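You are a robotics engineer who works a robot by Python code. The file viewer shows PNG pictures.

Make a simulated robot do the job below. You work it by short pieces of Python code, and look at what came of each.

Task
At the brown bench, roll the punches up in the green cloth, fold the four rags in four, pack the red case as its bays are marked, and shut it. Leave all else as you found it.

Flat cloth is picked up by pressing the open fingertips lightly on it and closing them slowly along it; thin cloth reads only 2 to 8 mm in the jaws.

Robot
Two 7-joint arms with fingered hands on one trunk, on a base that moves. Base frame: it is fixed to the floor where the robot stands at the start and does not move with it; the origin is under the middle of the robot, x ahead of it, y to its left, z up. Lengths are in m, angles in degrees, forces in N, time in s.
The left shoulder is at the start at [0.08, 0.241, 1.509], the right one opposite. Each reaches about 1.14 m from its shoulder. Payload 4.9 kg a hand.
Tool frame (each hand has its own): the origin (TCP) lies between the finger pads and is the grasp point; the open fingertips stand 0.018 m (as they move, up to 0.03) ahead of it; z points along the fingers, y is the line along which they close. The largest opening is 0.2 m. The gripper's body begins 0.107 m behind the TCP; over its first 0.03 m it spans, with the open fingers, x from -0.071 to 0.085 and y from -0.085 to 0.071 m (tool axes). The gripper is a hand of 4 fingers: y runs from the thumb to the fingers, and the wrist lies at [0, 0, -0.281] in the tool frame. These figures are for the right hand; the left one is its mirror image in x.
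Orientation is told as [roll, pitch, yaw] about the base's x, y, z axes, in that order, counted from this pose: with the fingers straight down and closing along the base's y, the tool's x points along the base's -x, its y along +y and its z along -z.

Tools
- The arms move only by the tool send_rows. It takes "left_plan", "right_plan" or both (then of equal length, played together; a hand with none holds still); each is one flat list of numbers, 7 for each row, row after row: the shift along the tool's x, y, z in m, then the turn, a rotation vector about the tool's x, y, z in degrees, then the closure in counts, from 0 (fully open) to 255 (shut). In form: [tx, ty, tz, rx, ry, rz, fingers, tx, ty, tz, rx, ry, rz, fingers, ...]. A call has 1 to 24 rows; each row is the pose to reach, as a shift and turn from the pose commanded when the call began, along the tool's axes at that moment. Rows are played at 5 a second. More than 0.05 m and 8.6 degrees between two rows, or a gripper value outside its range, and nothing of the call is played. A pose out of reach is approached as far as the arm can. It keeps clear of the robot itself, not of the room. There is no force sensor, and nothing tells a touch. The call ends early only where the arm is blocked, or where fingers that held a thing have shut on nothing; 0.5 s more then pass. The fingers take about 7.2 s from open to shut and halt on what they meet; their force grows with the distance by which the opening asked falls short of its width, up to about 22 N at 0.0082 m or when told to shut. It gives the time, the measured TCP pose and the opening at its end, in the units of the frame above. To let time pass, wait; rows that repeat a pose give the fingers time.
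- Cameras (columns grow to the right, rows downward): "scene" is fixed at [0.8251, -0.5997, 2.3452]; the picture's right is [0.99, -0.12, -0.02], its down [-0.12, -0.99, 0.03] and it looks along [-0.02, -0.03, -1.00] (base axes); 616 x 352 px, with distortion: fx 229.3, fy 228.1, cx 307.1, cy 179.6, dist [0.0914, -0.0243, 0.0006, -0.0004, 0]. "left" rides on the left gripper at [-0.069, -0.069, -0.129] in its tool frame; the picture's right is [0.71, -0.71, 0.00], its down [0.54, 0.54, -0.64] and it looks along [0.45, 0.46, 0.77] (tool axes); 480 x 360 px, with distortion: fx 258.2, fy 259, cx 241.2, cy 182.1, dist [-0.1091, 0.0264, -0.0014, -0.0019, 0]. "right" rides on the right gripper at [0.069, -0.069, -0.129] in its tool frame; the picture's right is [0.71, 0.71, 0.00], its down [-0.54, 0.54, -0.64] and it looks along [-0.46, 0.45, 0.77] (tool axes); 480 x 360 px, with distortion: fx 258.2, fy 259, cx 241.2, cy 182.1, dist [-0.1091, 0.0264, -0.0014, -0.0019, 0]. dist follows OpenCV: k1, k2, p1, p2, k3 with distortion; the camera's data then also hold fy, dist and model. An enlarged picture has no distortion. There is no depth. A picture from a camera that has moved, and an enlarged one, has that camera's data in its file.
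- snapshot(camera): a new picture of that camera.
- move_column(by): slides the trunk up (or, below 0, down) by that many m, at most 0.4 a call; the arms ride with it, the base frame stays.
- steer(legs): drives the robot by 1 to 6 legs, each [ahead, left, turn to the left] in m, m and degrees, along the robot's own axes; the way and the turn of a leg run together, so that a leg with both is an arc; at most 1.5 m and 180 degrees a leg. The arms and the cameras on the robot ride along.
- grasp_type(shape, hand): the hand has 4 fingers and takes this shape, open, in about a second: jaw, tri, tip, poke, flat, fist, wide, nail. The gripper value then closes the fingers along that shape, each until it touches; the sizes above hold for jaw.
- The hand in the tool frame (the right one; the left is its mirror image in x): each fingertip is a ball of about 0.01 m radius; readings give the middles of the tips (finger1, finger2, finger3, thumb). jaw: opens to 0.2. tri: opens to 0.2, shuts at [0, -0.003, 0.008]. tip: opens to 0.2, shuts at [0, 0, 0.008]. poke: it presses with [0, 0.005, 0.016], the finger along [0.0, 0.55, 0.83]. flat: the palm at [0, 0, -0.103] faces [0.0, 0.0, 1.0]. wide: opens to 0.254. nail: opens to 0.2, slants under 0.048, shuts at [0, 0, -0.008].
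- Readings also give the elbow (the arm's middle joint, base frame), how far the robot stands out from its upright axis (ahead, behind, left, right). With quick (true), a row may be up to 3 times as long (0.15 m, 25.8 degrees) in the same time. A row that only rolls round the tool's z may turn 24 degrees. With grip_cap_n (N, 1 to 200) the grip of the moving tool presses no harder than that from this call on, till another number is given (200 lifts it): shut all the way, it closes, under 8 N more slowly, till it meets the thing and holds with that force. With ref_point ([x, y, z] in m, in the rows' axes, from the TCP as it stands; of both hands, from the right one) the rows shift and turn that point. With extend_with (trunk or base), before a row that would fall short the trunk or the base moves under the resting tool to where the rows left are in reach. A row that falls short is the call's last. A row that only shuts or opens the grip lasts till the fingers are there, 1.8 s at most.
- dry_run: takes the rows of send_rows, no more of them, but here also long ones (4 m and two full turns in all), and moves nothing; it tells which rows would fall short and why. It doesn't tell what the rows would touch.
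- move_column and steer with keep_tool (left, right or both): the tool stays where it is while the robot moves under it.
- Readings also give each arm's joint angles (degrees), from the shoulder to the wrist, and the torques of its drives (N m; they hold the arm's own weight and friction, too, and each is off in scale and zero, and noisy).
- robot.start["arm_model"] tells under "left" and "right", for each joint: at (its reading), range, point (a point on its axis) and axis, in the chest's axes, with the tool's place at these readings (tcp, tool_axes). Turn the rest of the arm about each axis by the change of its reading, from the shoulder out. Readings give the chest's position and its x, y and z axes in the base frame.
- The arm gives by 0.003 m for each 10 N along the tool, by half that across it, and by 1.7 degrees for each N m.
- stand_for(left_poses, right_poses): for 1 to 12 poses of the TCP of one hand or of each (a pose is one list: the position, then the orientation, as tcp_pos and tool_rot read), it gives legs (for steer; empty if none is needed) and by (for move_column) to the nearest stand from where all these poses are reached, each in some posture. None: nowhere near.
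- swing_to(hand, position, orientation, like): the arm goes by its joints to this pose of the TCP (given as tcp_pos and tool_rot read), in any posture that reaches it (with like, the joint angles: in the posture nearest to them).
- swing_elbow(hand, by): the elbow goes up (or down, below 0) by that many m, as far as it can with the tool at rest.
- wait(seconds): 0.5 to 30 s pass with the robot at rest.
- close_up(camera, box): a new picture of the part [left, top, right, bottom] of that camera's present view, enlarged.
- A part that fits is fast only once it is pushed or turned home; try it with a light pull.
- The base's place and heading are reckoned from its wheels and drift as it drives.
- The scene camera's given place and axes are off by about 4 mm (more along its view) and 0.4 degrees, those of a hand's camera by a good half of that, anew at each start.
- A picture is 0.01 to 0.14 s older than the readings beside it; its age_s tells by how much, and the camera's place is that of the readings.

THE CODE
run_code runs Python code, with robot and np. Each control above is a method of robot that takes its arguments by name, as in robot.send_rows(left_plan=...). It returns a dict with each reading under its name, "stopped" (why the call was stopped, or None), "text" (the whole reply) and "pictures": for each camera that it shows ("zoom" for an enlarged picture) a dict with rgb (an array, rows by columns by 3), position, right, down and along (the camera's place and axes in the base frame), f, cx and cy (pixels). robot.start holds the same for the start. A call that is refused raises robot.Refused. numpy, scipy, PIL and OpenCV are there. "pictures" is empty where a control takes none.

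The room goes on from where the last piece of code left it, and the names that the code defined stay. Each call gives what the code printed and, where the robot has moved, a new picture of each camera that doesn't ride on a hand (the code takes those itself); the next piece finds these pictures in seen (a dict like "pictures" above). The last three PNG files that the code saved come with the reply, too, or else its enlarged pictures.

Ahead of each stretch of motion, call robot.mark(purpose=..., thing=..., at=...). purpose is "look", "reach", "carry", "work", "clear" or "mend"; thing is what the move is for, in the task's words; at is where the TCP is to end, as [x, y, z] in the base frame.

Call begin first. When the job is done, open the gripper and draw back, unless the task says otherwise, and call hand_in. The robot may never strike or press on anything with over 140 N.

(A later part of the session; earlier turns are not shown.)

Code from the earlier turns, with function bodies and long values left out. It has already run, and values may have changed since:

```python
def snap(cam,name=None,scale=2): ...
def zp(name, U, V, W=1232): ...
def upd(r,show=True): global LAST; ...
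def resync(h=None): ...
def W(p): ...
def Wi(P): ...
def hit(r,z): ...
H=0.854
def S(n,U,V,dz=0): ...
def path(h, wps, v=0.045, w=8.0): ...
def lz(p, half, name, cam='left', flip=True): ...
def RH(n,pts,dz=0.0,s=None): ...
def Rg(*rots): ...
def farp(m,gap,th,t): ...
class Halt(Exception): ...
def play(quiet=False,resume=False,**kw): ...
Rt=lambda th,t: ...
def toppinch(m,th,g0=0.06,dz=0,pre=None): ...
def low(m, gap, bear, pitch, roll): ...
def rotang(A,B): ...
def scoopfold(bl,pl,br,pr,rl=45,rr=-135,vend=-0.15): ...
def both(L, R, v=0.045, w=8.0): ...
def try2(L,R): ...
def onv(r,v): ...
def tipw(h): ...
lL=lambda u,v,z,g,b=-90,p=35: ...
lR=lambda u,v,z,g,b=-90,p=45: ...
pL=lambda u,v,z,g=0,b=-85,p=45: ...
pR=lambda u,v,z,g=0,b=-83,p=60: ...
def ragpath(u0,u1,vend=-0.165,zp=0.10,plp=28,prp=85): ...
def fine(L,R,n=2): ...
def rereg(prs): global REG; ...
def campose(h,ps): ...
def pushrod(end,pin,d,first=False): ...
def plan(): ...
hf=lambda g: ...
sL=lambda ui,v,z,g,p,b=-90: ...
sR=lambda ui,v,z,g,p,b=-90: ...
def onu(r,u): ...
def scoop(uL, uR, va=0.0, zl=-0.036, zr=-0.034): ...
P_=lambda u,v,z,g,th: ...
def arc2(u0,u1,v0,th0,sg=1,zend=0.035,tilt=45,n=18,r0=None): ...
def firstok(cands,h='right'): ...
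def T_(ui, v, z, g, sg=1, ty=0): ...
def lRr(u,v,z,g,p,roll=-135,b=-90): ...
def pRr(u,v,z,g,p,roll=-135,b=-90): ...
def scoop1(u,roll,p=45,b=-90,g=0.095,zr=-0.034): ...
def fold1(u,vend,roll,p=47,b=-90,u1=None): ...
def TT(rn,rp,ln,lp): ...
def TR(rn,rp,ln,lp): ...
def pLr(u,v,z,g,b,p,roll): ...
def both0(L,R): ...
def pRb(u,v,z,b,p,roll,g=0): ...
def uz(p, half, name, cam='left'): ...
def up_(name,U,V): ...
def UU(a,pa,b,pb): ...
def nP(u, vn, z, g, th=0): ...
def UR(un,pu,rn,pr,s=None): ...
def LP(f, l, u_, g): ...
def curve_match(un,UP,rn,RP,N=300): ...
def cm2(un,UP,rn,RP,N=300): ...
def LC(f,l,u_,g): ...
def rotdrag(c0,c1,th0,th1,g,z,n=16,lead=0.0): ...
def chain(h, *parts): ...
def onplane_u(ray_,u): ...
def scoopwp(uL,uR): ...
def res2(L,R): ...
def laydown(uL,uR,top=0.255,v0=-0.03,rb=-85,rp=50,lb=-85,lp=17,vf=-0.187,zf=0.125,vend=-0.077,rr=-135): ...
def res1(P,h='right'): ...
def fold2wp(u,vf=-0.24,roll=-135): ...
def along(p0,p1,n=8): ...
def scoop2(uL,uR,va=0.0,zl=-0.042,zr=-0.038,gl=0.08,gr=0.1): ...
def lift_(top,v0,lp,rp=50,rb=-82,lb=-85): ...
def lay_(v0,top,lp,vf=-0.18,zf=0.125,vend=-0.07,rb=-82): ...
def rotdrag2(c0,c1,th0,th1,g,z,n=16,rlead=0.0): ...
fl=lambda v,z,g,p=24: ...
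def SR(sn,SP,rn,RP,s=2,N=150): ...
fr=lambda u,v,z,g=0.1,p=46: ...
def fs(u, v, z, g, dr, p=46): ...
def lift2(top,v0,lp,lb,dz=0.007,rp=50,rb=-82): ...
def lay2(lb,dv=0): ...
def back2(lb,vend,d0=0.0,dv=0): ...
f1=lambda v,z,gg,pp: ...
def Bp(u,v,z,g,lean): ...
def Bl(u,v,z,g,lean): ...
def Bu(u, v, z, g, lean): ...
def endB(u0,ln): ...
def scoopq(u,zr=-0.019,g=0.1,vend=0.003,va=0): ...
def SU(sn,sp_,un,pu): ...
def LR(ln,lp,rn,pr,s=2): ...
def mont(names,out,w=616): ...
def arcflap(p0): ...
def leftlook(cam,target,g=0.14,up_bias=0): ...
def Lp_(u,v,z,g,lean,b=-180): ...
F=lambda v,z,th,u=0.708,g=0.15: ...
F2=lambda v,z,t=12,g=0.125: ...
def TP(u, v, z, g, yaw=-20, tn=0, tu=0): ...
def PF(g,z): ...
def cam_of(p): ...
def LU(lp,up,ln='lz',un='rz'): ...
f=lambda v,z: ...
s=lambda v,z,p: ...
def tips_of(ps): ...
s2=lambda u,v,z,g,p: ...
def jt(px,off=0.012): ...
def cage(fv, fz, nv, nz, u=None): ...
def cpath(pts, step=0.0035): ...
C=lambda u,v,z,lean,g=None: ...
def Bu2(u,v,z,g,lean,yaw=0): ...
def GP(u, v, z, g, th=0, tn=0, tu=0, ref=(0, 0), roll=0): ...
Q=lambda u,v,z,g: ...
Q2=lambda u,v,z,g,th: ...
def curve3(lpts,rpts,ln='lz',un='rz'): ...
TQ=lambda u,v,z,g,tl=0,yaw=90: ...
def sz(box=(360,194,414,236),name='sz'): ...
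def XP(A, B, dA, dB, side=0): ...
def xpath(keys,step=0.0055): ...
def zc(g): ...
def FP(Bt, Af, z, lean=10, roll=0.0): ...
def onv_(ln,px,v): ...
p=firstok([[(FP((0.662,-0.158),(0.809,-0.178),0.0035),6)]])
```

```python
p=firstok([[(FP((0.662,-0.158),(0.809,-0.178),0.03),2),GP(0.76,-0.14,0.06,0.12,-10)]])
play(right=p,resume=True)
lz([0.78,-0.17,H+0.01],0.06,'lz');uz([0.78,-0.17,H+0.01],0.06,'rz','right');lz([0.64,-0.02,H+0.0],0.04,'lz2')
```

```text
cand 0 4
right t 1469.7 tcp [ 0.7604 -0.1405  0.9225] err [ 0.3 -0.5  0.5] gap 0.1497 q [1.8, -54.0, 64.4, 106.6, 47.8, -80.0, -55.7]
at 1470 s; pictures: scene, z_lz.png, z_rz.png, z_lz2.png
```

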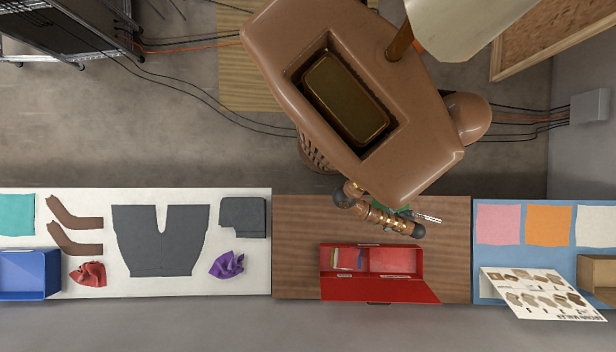

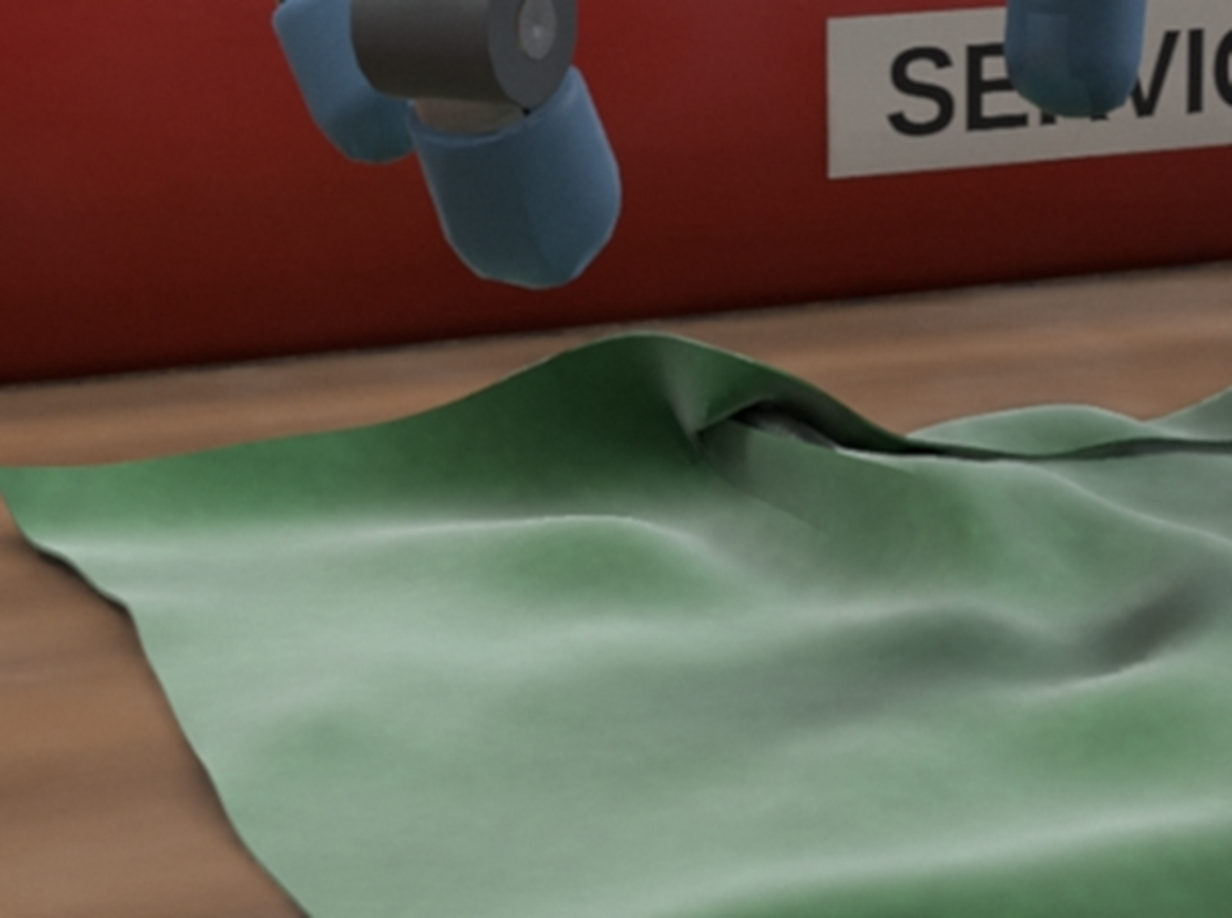

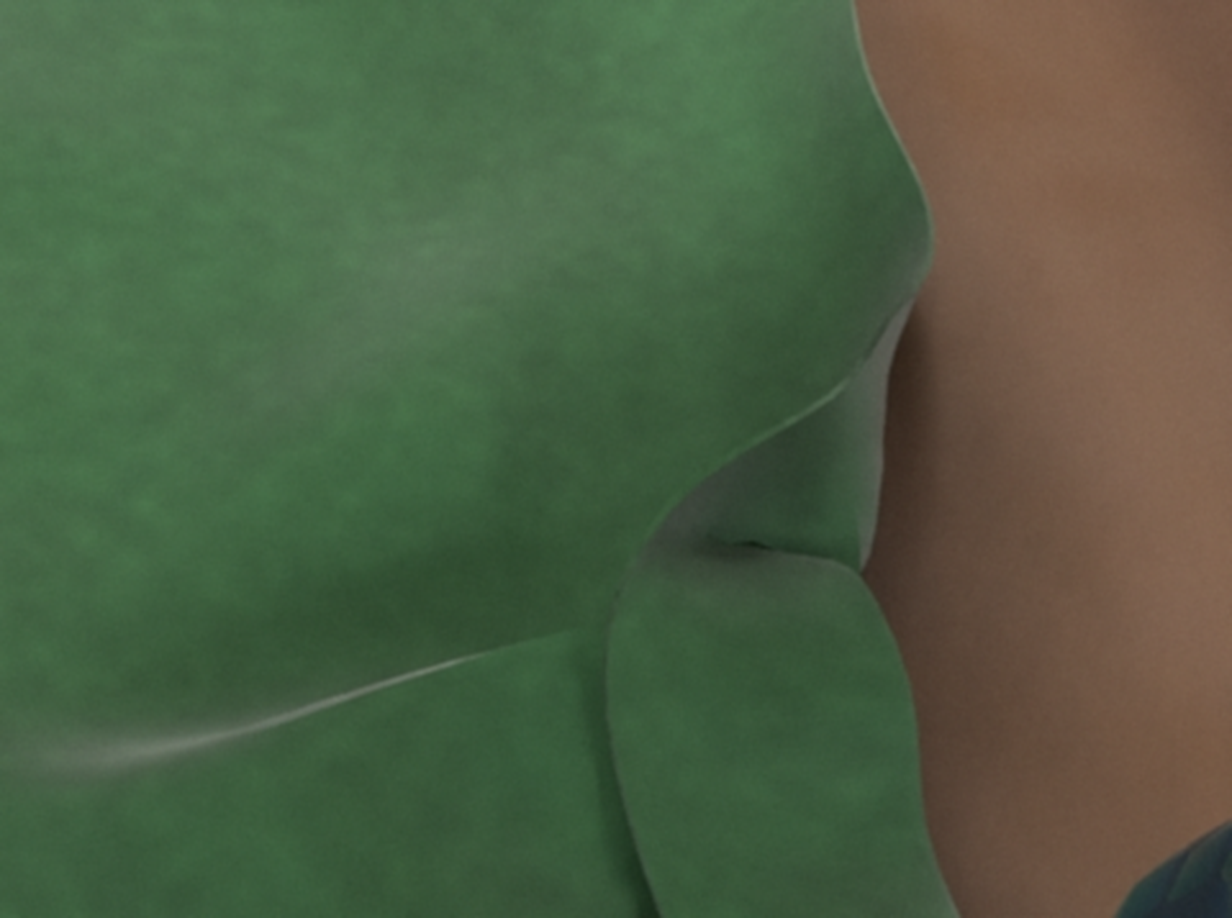

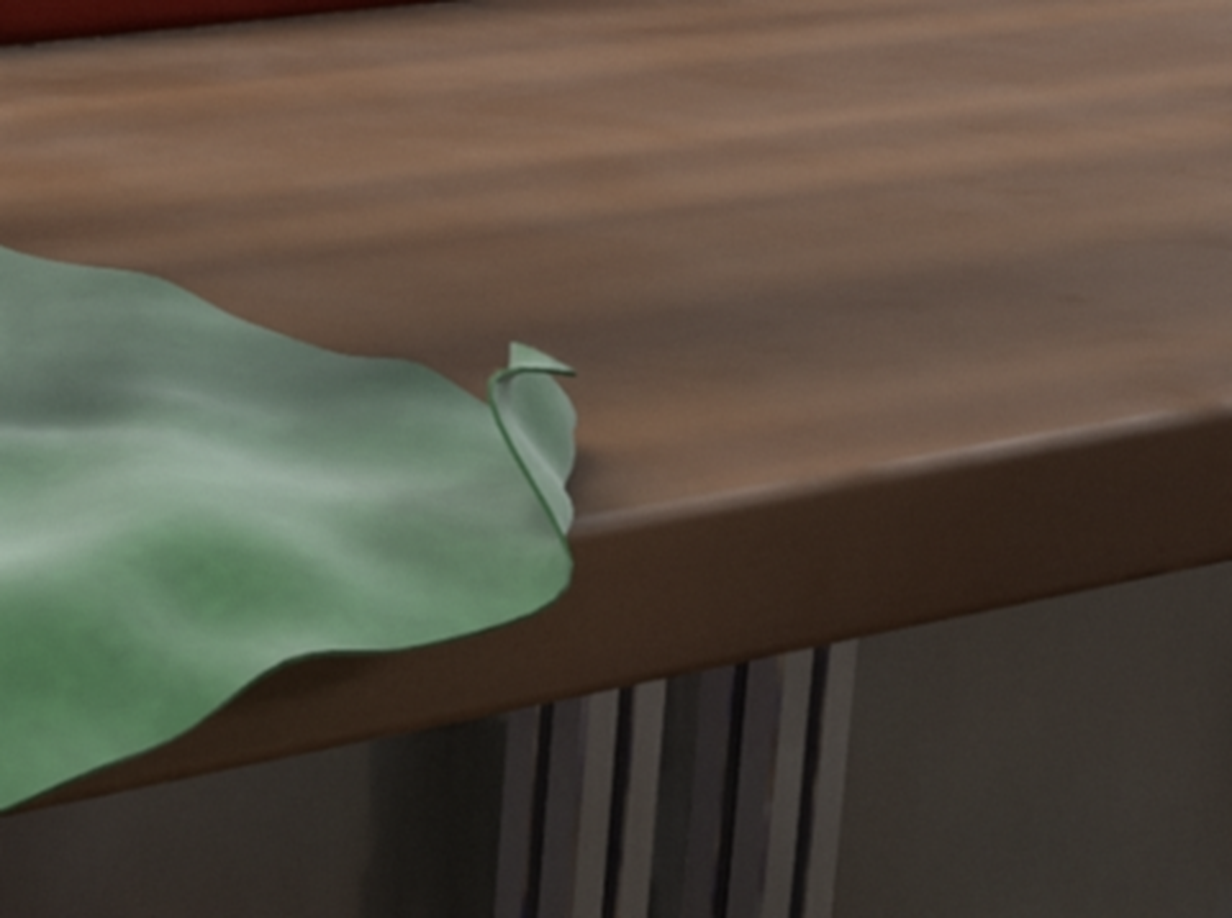

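```python
robot.mark(purpose='reach',thing='the two parked punches',at=W([0.99,-0.145,H+0.005]).tolist())
NP=lambda u,v,z,g,ax=0:TP(u,v,z-0.008,g,90+ax)   # z: TCP height; ax: direction of the punch
p=firstok([[GP(0.86,-0.14,0.09,0.12,10),NP(0.99,-0.145,0.09,0.12,-13)]])
play(right=p,resume=True)
upd(robot.grasp_type(shape='nail',hand='right'));resync()
snap('right','r');uz([0.97,-0.14,H+0.007],0.1,'rz','right');sz((345,192,425,238))
```

```text
cand 0 6
right t 1472.5 tcp [ 0.9909 -0.1451  0.9424] err [ 0.9 -0.2 -1.6] gap 0.1194 q [-33.4, -52.8, 79.8, 91.8, 51.9, -82.8, -83.8]
at 1474 s; pictures: scene, s_r.png, z_rz.png, z_sz.png
```

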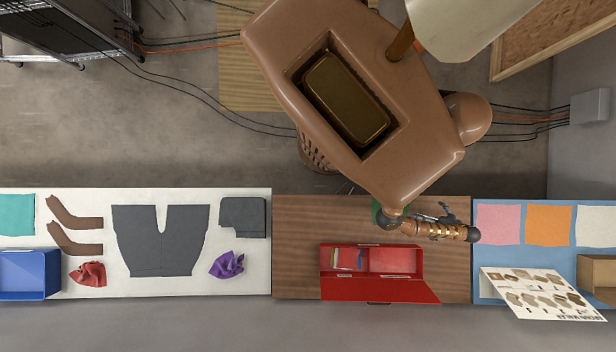

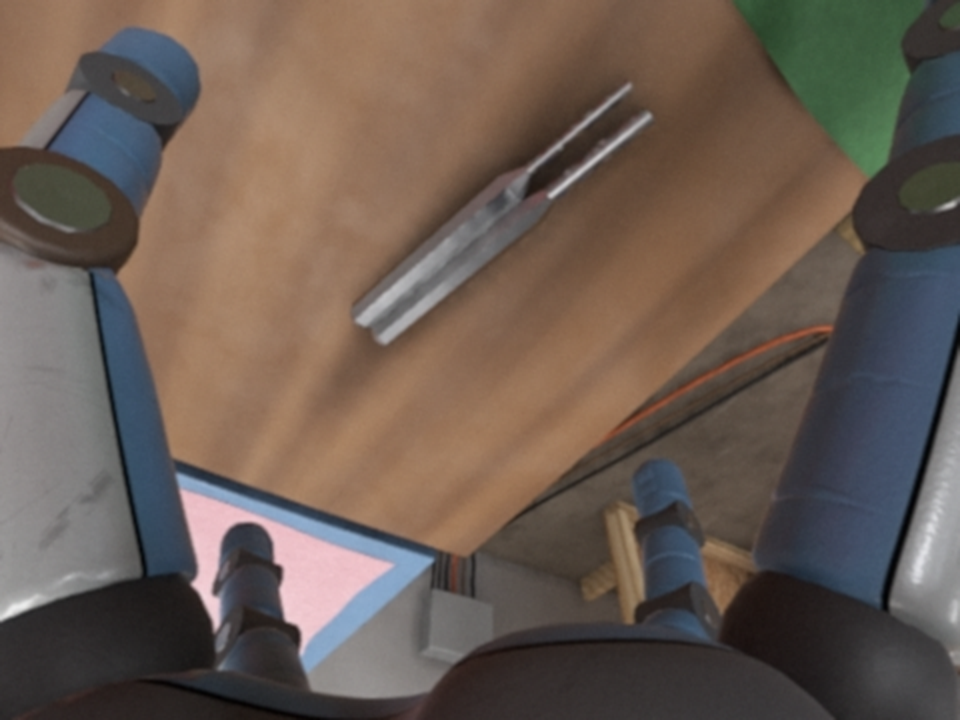

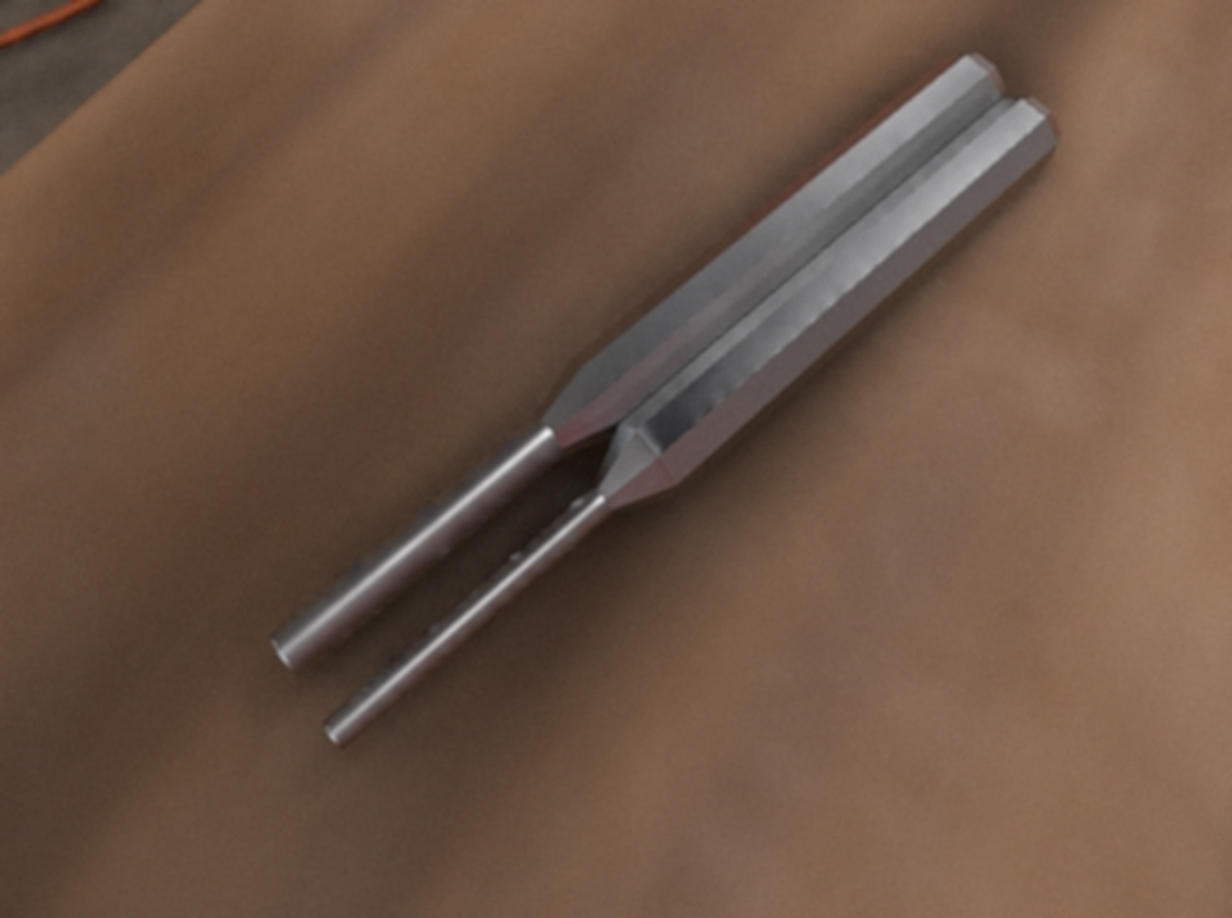

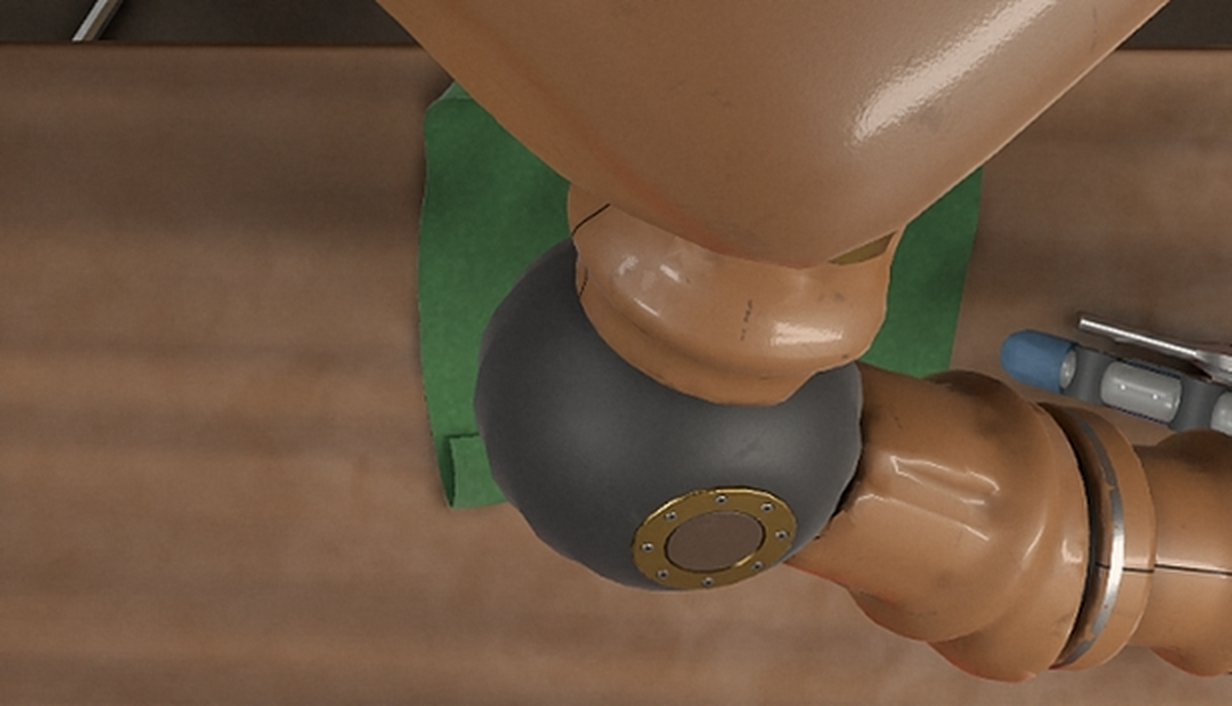

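```python
X_=lambda p_,h_=0.0065:Wi(hit(up_('rz',*p_),H+h_))[:2]
h1,t1,e1=X_((982,76)),X_((550,438)),X_((282,653));h2,t2,e2=X_((1038,122)),X_((605,501)),X_((333,734))
for h_,t_,e_ in((h1,t1,e1),(h2,t2,e2)):print(h_.round(4),e_.round(4),'len',np.linalg.norm(h_-e_).round(4),'body+taper',np.linalg.norm(h_-t_).round(4),'dir',np.degrees(np.arctan2(*(h_-e_)[::-1])).round(1))
print('pin dia',np.linalg.norm(X_((272,637))-X_((292,669))),np.linalg.norm(X_((325,722))-X_((341,746))),'body',np.linalg.norm(X_((655,452),0.012)-h2))
def com(dp,Lb=0.094,Lt=0.011,Lp=0.052):
    Ab=0.828*0.013**2;Ap=np.pi*dp**2/4;At=(Ab+Ap+np.sqrt(Ab*Ap))/3
    m=np.array([Ab*Lb,At*Lt,Ap*Lp]);x=np.array([Lb/2,Lb+Lt*0.4,Lb+Lt+Lp/2]);return (m@x/m.sum()).round(4),(m.sum()*7850).round(3)
print([com(d) for d in (0.003,0.004,0.006,0.008)])
for px in [(428,110),(420,250),(448,505),(982,170),(952,365),(450,437)]:print(px,S('sz',*px).round(3))
```

```text
[ 1.0686 -0.1594] [ 0.9151 -0.1159] len 0.1595 body+taper 0.11 dir -15.8
[ 1.0642 -0.1734] [ 0.9111 -0.1298] len 0.1591 body+taper 0.1092 dir -15.9
pin dia 0.005890065212289497 0.004208775169727327 body 0.09935795433578887
[(np.float64(0.0516), np.float64(0.111)), (np.float64(0.0533), np.float64(0.114)), (np.float64(0.0578), np.float64(0.121)), (np.float64(0.0632), np.float64(0.132))]
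(428, 110) [ 0.642 -0.028  0.854]
(420, 250) [ 0.639 -0.088  0.854]
(448, 505) [ 0.652 -0.196  0.854]
(982, 170) [ 0.875 -0.053  0.854]
(952, 365) [ 0.864 -0.136  0.854]
(450, 437) [ 0.653 -0.167  0.854]
at 1474 s; pictures: none, as the robot has not moved
```

```python
ax=-15.85;c=(h1+h2)/2-0.058*np.array([np.cos(np.radians(ax)),np.sin(np.radians(ax))]);print(c)
p=firstok([[(NP(c[0],c[1],0.07,0.041,ax),22),(NP(c[0],c[1],0.025,0.041,ax),7),(NP(c[0],c[1],0.004,0.041,ax),4),(NP(c[0],c[1],0.0015,0.041,ax),2)]])
play(right=p,resume=True);print(tipw('right'))
snap('right','r');lz([1.0,-0.15,H+0.01],0.1,'lz')
```

```text
[ 1.0106 -0.1505]
cand 0 35
right t 1482.1 tcp [ 1.0103 -0.1508  0.8564] err [-0.3 -0.2  0.9] gap 0.0402 q [-39.8, -48.7, 79.9, 77.6, 50.0, -74.2, -84.8]
[[ 0.8694 -0.1102  0.0159]
 [ 1.019  -0.1218  0.0101]
 [ 1.1507 -0.1908  0.0154]
 [ 1.0027 -0.1793  0.0102]]
at 1482 s; pictures: scene, s_r.png, z_lz.png
```

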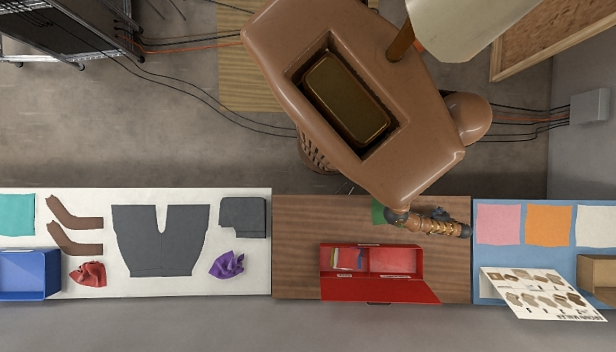

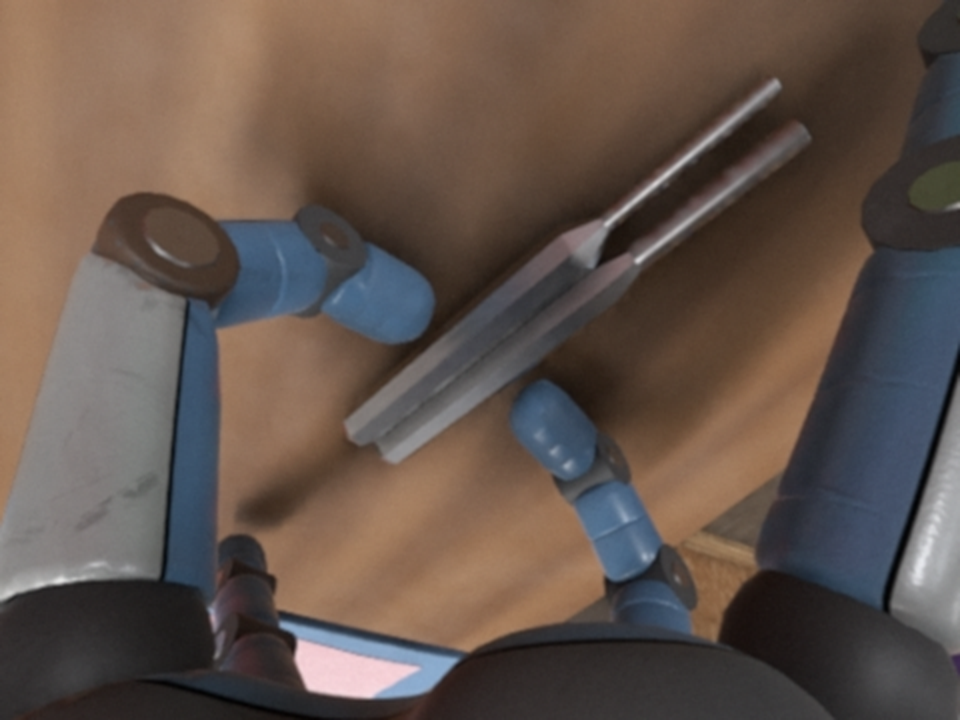

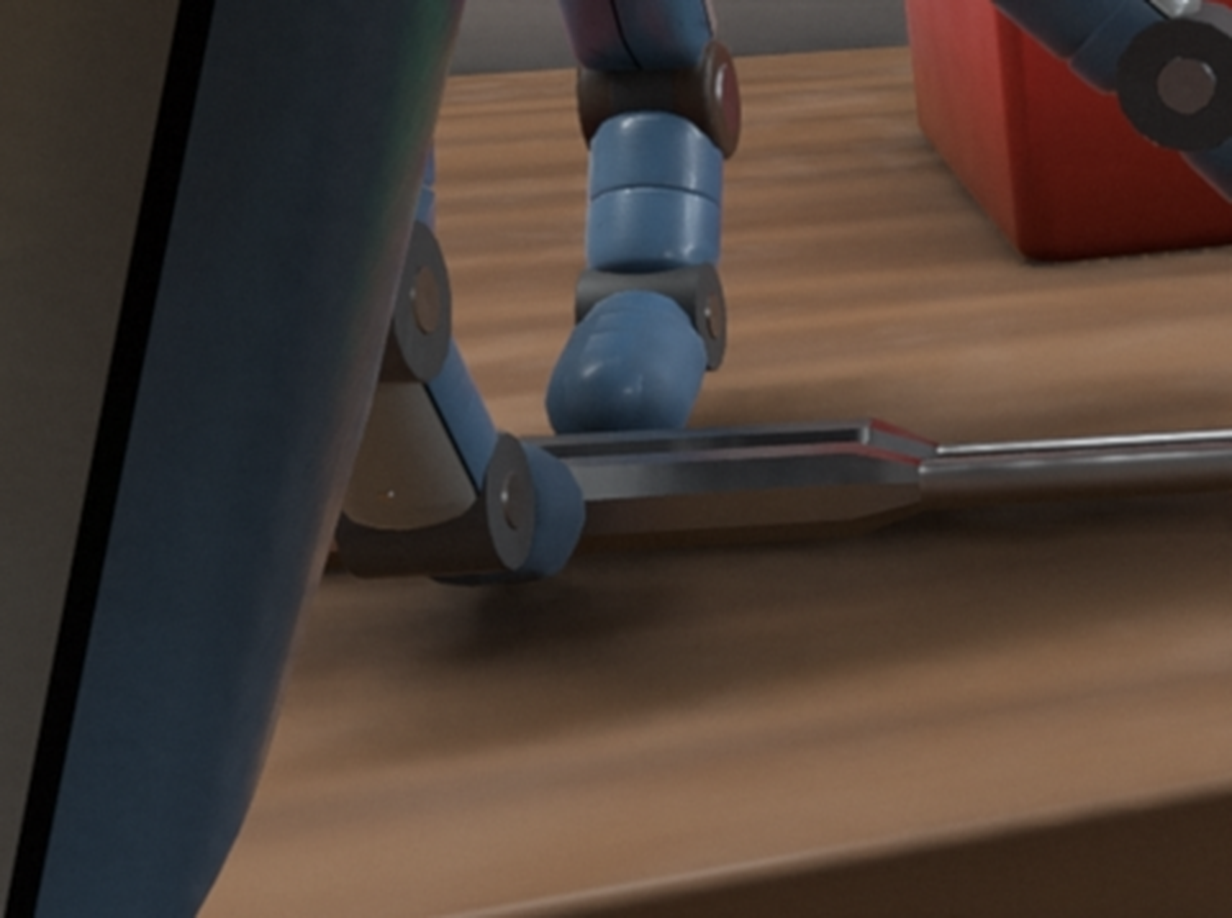

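```python
p=[NP(c[0],c[1],-0.001,0.041,ax)]+[NP(c[0],c[1],-0.001,0.0,ax)]*5
play(right=p,resume=True,grip_cap_n=8);print(tipw('right'))
play(right=[NP(c[0],c[1],z_,0.0,ax) for z_ in (0.003,0.009,0.016)]);print(tipw('right'))
snap('right','r');lz([1.0,-0.15,H+0.01],0.1,'lz')
```

```text
right t 1488.3 tcp [ 1.0111 -0.1505  0.8587] err [ 0.5 -0.   5.7] gap 0.0228 q [-39.9, -48.7, 80.0, 77.8, 50.0, -74.2, -84.8]
[[ 0.8887 -0.1155  0.0035]
 [ 1.0165 -0.1304  0.0126]
 [ 1.1318 -0.1839  0.0042]
 [ 1.0059 -0.1693  0.0117]]
right t 1489.5 tcp [ 1.0103 -0.1509  0.8715] err [-0.3 -0.3  1.5] gap 0.0156 q [-39.2, -49.5, 80.0, 79.8, 50.4, -75.7, -84.0]
[[ 0.8814 -0.1142  0.0217]
 [ 1.0136 -0.1364  0.0269]
 [ 1.1376 -0.1868  0.0206]
 [ 1.0057 -0.1669  0.026 ]]
at 1490 s; pictures: scene, s_r.png, z_lz.png
```

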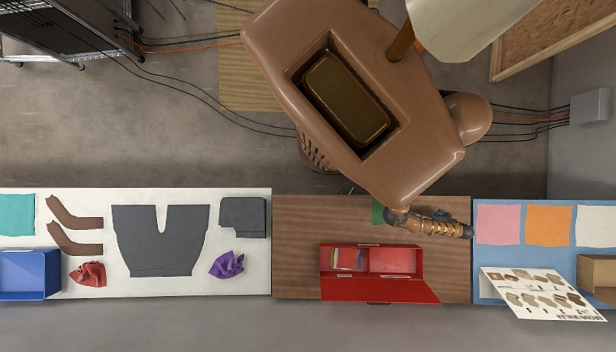

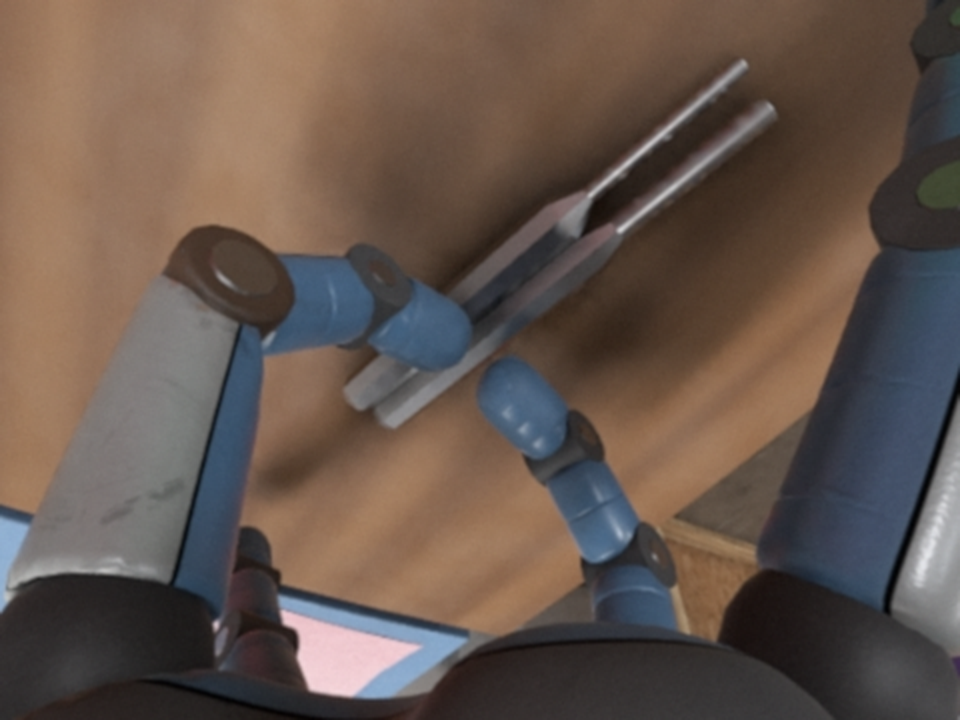

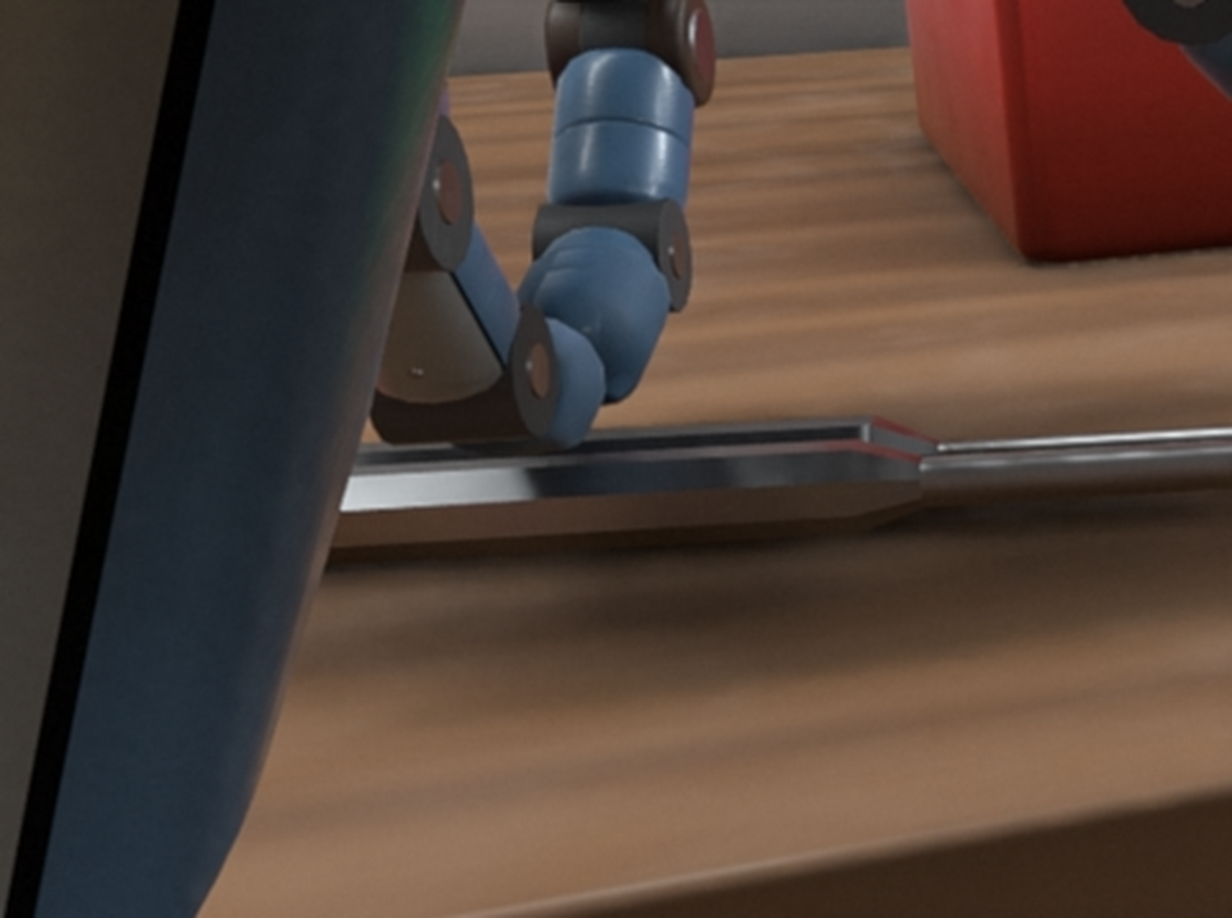

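```python
import linecache
src={}
for i in range(1,560):
    L=linecache.getlines(f'code{i}')
    if L:src[i]=''.join(L)
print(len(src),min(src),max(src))
idx=[i for i,s_ in src.items() if 'pgrip' in s_ or "'nail'" in s_ or "'tip'" in s_ or "'tri'" in s_];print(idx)
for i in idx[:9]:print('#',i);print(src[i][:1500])
```

```text
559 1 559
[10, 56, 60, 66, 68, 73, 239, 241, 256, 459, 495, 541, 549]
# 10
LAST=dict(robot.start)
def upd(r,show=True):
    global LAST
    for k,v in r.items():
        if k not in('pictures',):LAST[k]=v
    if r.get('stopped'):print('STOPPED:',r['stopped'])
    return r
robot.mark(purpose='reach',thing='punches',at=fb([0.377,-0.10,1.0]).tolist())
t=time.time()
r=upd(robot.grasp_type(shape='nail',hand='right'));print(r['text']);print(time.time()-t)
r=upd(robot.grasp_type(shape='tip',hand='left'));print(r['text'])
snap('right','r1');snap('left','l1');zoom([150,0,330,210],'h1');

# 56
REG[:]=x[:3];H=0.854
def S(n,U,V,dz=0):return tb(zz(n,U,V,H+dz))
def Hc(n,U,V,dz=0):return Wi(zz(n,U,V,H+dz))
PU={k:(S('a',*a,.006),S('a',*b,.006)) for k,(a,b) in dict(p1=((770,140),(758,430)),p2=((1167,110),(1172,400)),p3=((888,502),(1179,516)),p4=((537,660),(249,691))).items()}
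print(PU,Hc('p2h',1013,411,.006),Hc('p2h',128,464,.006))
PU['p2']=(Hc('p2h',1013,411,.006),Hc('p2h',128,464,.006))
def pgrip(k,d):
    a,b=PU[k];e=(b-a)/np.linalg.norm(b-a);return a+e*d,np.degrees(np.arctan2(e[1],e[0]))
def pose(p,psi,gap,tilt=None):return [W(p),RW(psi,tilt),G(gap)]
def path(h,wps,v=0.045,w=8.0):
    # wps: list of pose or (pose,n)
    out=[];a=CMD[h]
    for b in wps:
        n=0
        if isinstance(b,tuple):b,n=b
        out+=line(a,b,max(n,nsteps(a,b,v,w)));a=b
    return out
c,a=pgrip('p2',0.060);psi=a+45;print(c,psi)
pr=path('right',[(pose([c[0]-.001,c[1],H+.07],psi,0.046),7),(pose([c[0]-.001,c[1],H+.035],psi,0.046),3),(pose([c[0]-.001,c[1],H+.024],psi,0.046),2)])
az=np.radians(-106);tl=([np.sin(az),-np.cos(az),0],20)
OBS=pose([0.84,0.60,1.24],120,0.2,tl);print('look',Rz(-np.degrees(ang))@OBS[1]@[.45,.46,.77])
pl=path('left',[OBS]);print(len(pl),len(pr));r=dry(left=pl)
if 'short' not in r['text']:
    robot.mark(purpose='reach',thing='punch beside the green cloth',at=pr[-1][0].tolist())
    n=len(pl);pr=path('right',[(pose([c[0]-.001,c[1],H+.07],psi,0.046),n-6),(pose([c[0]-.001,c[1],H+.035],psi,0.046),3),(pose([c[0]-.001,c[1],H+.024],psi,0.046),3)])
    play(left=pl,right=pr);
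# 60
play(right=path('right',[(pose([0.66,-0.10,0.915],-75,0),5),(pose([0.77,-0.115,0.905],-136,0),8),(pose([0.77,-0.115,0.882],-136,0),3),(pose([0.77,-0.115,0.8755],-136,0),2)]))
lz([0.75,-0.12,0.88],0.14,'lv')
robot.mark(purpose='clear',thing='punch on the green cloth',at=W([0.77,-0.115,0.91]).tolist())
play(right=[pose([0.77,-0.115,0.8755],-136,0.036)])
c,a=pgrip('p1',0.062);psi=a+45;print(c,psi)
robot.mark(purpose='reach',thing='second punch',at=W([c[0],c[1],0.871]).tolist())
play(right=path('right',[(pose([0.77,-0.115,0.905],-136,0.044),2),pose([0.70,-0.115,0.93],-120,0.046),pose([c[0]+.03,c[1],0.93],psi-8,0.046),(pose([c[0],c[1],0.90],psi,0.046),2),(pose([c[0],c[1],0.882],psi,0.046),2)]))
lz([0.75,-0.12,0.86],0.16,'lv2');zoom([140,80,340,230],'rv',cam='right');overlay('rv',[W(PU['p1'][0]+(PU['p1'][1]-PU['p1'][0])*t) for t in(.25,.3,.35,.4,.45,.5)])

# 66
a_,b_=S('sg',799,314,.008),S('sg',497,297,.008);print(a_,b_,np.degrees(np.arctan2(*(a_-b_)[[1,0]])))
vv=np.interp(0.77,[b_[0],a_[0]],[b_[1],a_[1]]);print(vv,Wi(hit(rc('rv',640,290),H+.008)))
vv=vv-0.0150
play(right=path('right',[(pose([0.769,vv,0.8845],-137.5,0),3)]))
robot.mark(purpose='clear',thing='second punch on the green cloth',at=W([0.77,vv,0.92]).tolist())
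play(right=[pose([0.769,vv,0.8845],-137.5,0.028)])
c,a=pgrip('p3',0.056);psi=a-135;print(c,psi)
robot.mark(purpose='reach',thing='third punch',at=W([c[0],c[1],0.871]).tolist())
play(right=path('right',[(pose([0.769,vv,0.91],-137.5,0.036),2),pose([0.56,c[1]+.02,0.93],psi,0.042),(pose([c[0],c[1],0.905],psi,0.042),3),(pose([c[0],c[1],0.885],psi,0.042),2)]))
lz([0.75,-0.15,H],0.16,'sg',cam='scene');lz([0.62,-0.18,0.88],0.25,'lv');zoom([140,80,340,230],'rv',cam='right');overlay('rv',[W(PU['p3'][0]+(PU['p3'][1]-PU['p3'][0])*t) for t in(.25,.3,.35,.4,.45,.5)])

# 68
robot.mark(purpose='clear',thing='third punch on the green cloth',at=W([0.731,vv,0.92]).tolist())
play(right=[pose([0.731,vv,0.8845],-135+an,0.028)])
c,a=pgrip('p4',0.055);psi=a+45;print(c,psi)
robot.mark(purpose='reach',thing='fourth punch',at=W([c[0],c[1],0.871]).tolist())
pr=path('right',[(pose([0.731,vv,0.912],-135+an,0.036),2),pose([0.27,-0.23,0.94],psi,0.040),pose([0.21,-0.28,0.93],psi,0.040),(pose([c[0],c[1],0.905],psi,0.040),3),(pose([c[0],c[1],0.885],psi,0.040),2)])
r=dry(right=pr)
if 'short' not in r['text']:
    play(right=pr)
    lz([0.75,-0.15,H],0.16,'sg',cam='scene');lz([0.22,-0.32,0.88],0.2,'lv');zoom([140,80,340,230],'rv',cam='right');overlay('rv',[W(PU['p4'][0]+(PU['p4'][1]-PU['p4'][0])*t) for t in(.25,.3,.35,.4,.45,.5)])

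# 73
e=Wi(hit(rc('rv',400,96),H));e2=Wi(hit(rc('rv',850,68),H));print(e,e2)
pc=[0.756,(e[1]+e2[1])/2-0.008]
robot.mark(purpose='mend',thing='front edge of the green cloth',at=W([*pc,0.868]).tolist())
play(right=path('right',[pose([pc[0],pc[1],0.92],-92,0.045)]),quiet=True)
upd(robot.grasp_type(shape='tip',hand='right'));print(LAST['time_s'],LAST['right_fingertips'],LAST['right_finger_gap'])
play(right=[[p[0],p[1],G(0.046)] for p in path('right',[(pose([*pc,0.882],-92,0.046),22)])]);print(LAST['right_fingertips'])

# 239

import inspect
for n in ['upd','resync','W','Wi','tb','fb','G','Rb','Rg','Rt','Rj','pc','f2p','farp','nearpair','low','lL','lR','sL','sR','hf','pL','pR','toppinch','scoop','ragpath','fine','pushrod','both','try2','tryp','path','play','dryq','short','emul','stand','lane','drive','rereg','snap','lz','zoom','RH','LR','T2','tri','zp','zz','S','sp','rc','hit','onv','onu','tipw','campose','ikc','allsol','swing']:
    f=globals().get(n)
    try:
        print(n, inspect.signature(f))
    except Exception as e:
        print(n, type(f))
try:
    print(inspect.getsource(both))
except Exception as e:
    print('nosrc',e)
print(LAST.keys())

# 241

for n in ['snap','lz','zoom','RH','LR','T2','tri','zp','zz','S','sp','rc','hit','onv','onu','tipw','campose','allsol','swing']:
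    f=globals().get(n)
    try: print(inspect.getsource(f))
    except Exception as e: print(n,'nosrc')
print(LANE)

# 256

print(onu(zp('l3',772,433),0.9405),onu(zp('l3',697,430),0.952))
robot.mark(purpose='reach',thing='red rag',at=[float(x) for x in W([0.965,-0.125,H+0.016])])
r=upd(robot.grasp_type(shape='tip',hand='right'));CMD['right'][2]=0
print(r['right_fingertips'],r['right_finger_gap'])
at 1490 s; pictures: none, as the robot has not moved
```

```python
play(right=path('right',[GP(c[0],c[1],0.045,0.02,5)]),resume=True,quiet=True)
upd(robot.grasp_type(shape='jaw',hand='right'));resync()
p=firstok([[(GP(c[0],c[1],0.035,0.066,ax),24),(GP(c[0],c[1],0.0075,0.066,ax),4)]])
play(right=p,resume=True);print(tipw('right'))
play(right=[GP(c[0],c[1],0.007,0.0,ax)],resume=True,grip_cap_n=12);print(tipw('right'))
snap('right','r');lz([1.0,-0.15,H+0.01],0.1,'lz')
```

```text
cand 0 28
right t 1498.3 tcp [ 1.0103 -0.151   0.8699] err [-0.3 -0.4  0.4] gap 0.0645 q [-38.2, -42.5, 88.2, 79.5, 43.1, -80.9, -44.5]
[[ 0.9895 -0.1132  0.007 ]
 [ 1.0468 -0.1311  0.0073]
 [ 1.0314 -0.1872  0.0083]
 [ 0.9726 -0.1716  0.0067]]
right t 1500.0 tcp [ 1.0108 -0.1508  0.8704] err [ 0.2 -0.3  1.4] gap 0.0417 q [-38.4, -42.6, 88.3, 79.4, 43.1, -80.9, -44.5]
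[[ 1.0022 -0.1271  0.0116]
 [ 1.0299 -0.1349  0.0114]
 [ 1.0192 -0.1757  0.0119]
 [ 0.986  -0.1647  0.0094]]
at 1500 s; pictures: scene, s_r.png, z_lz.png
```

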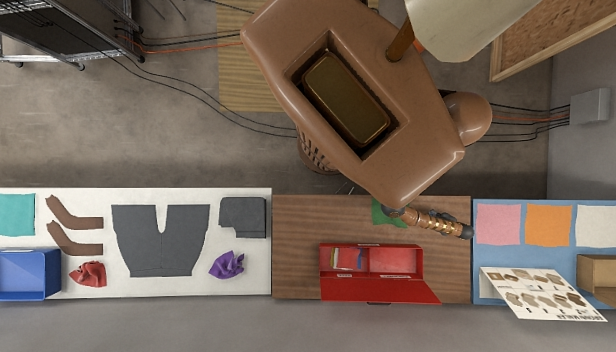

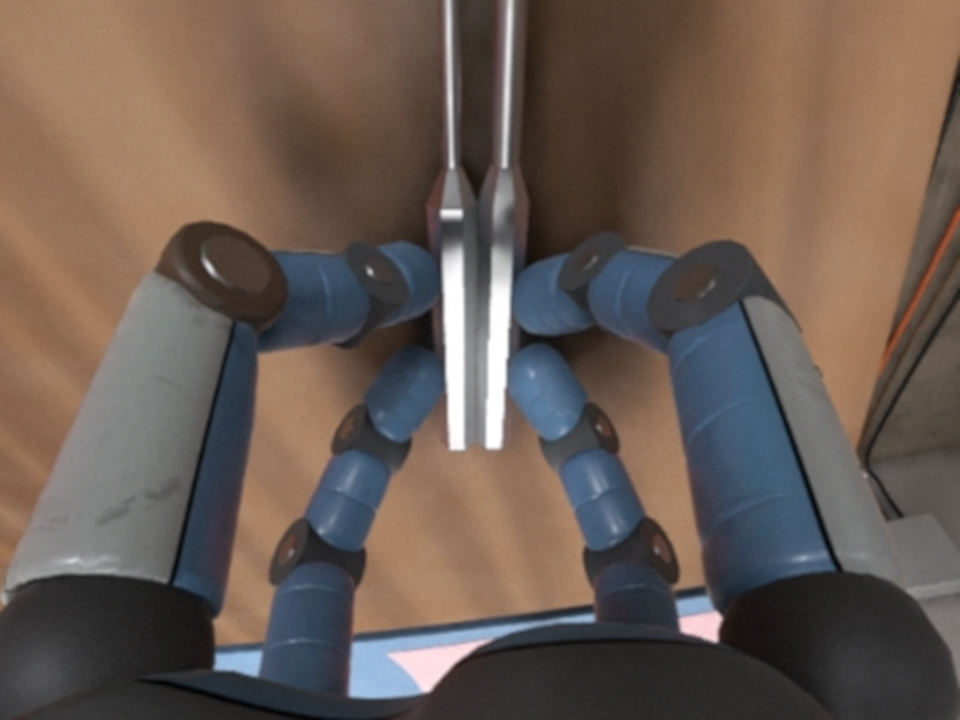

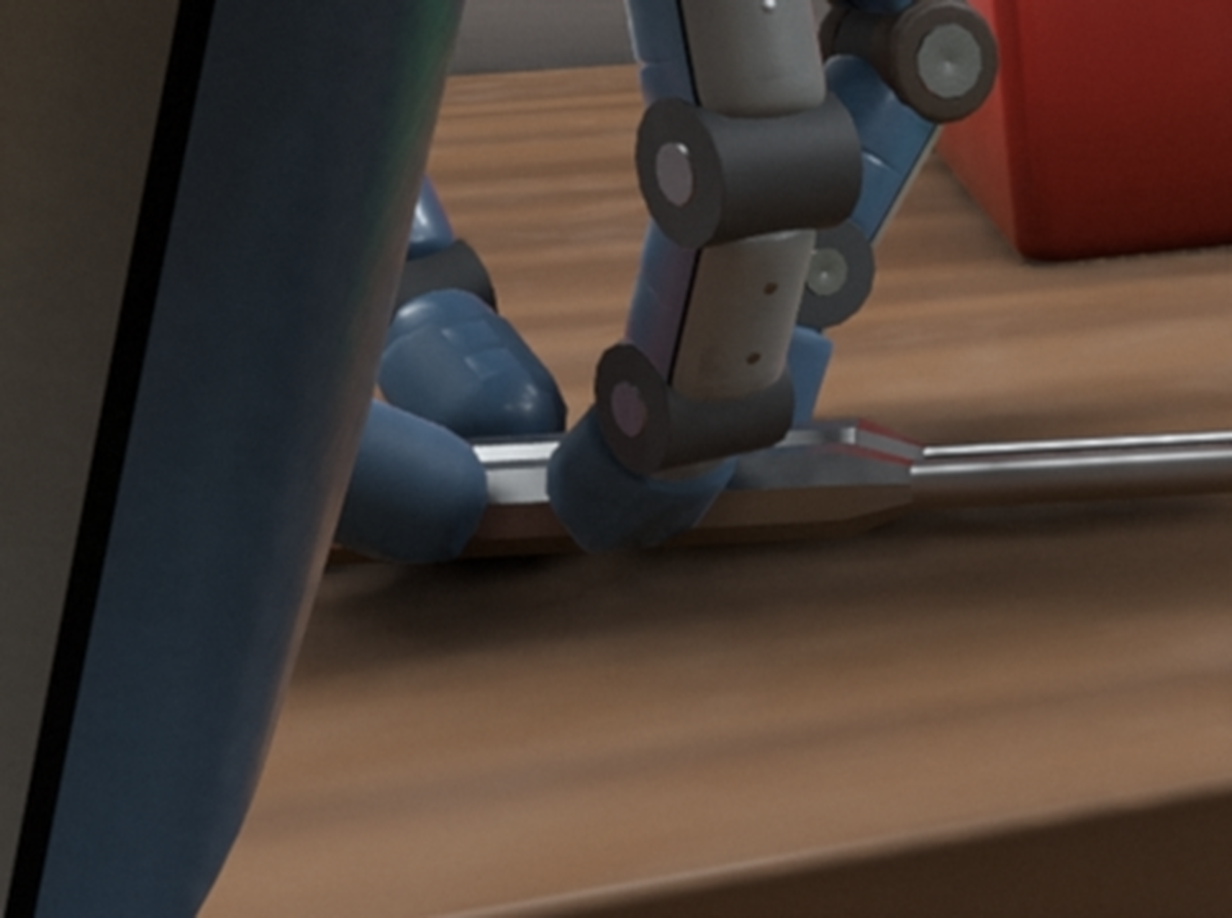

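```python
play(right=[GP(c[0],c[1],z_,0.0,ax) for z_ in (0.010,0.014,0.019)],resume=True);print(tipw('right'))
snap('right','r');lz([1.0,-0.15,H+0.01],0.1,'lz')
```

```text
right t 1501.1 tcp [ 1.0102 -0.1505  0.8807] err [-0.4  0.1 -0.3] gap 0.0396 q [-37.8, -42.4, 89.0, 81.0, 42.8, -82.5, -44.3]
[[ 1.0006 -0.1327  0.0234]
 [ 1.0268 -0.1408  0.0242]
 [ 1.0201 -0.1673  0.0227]
 [ 0.9908 -0.1618  0.0219]]
at 1502 s; pictures: scene, s_r.png, z_lz.png
```

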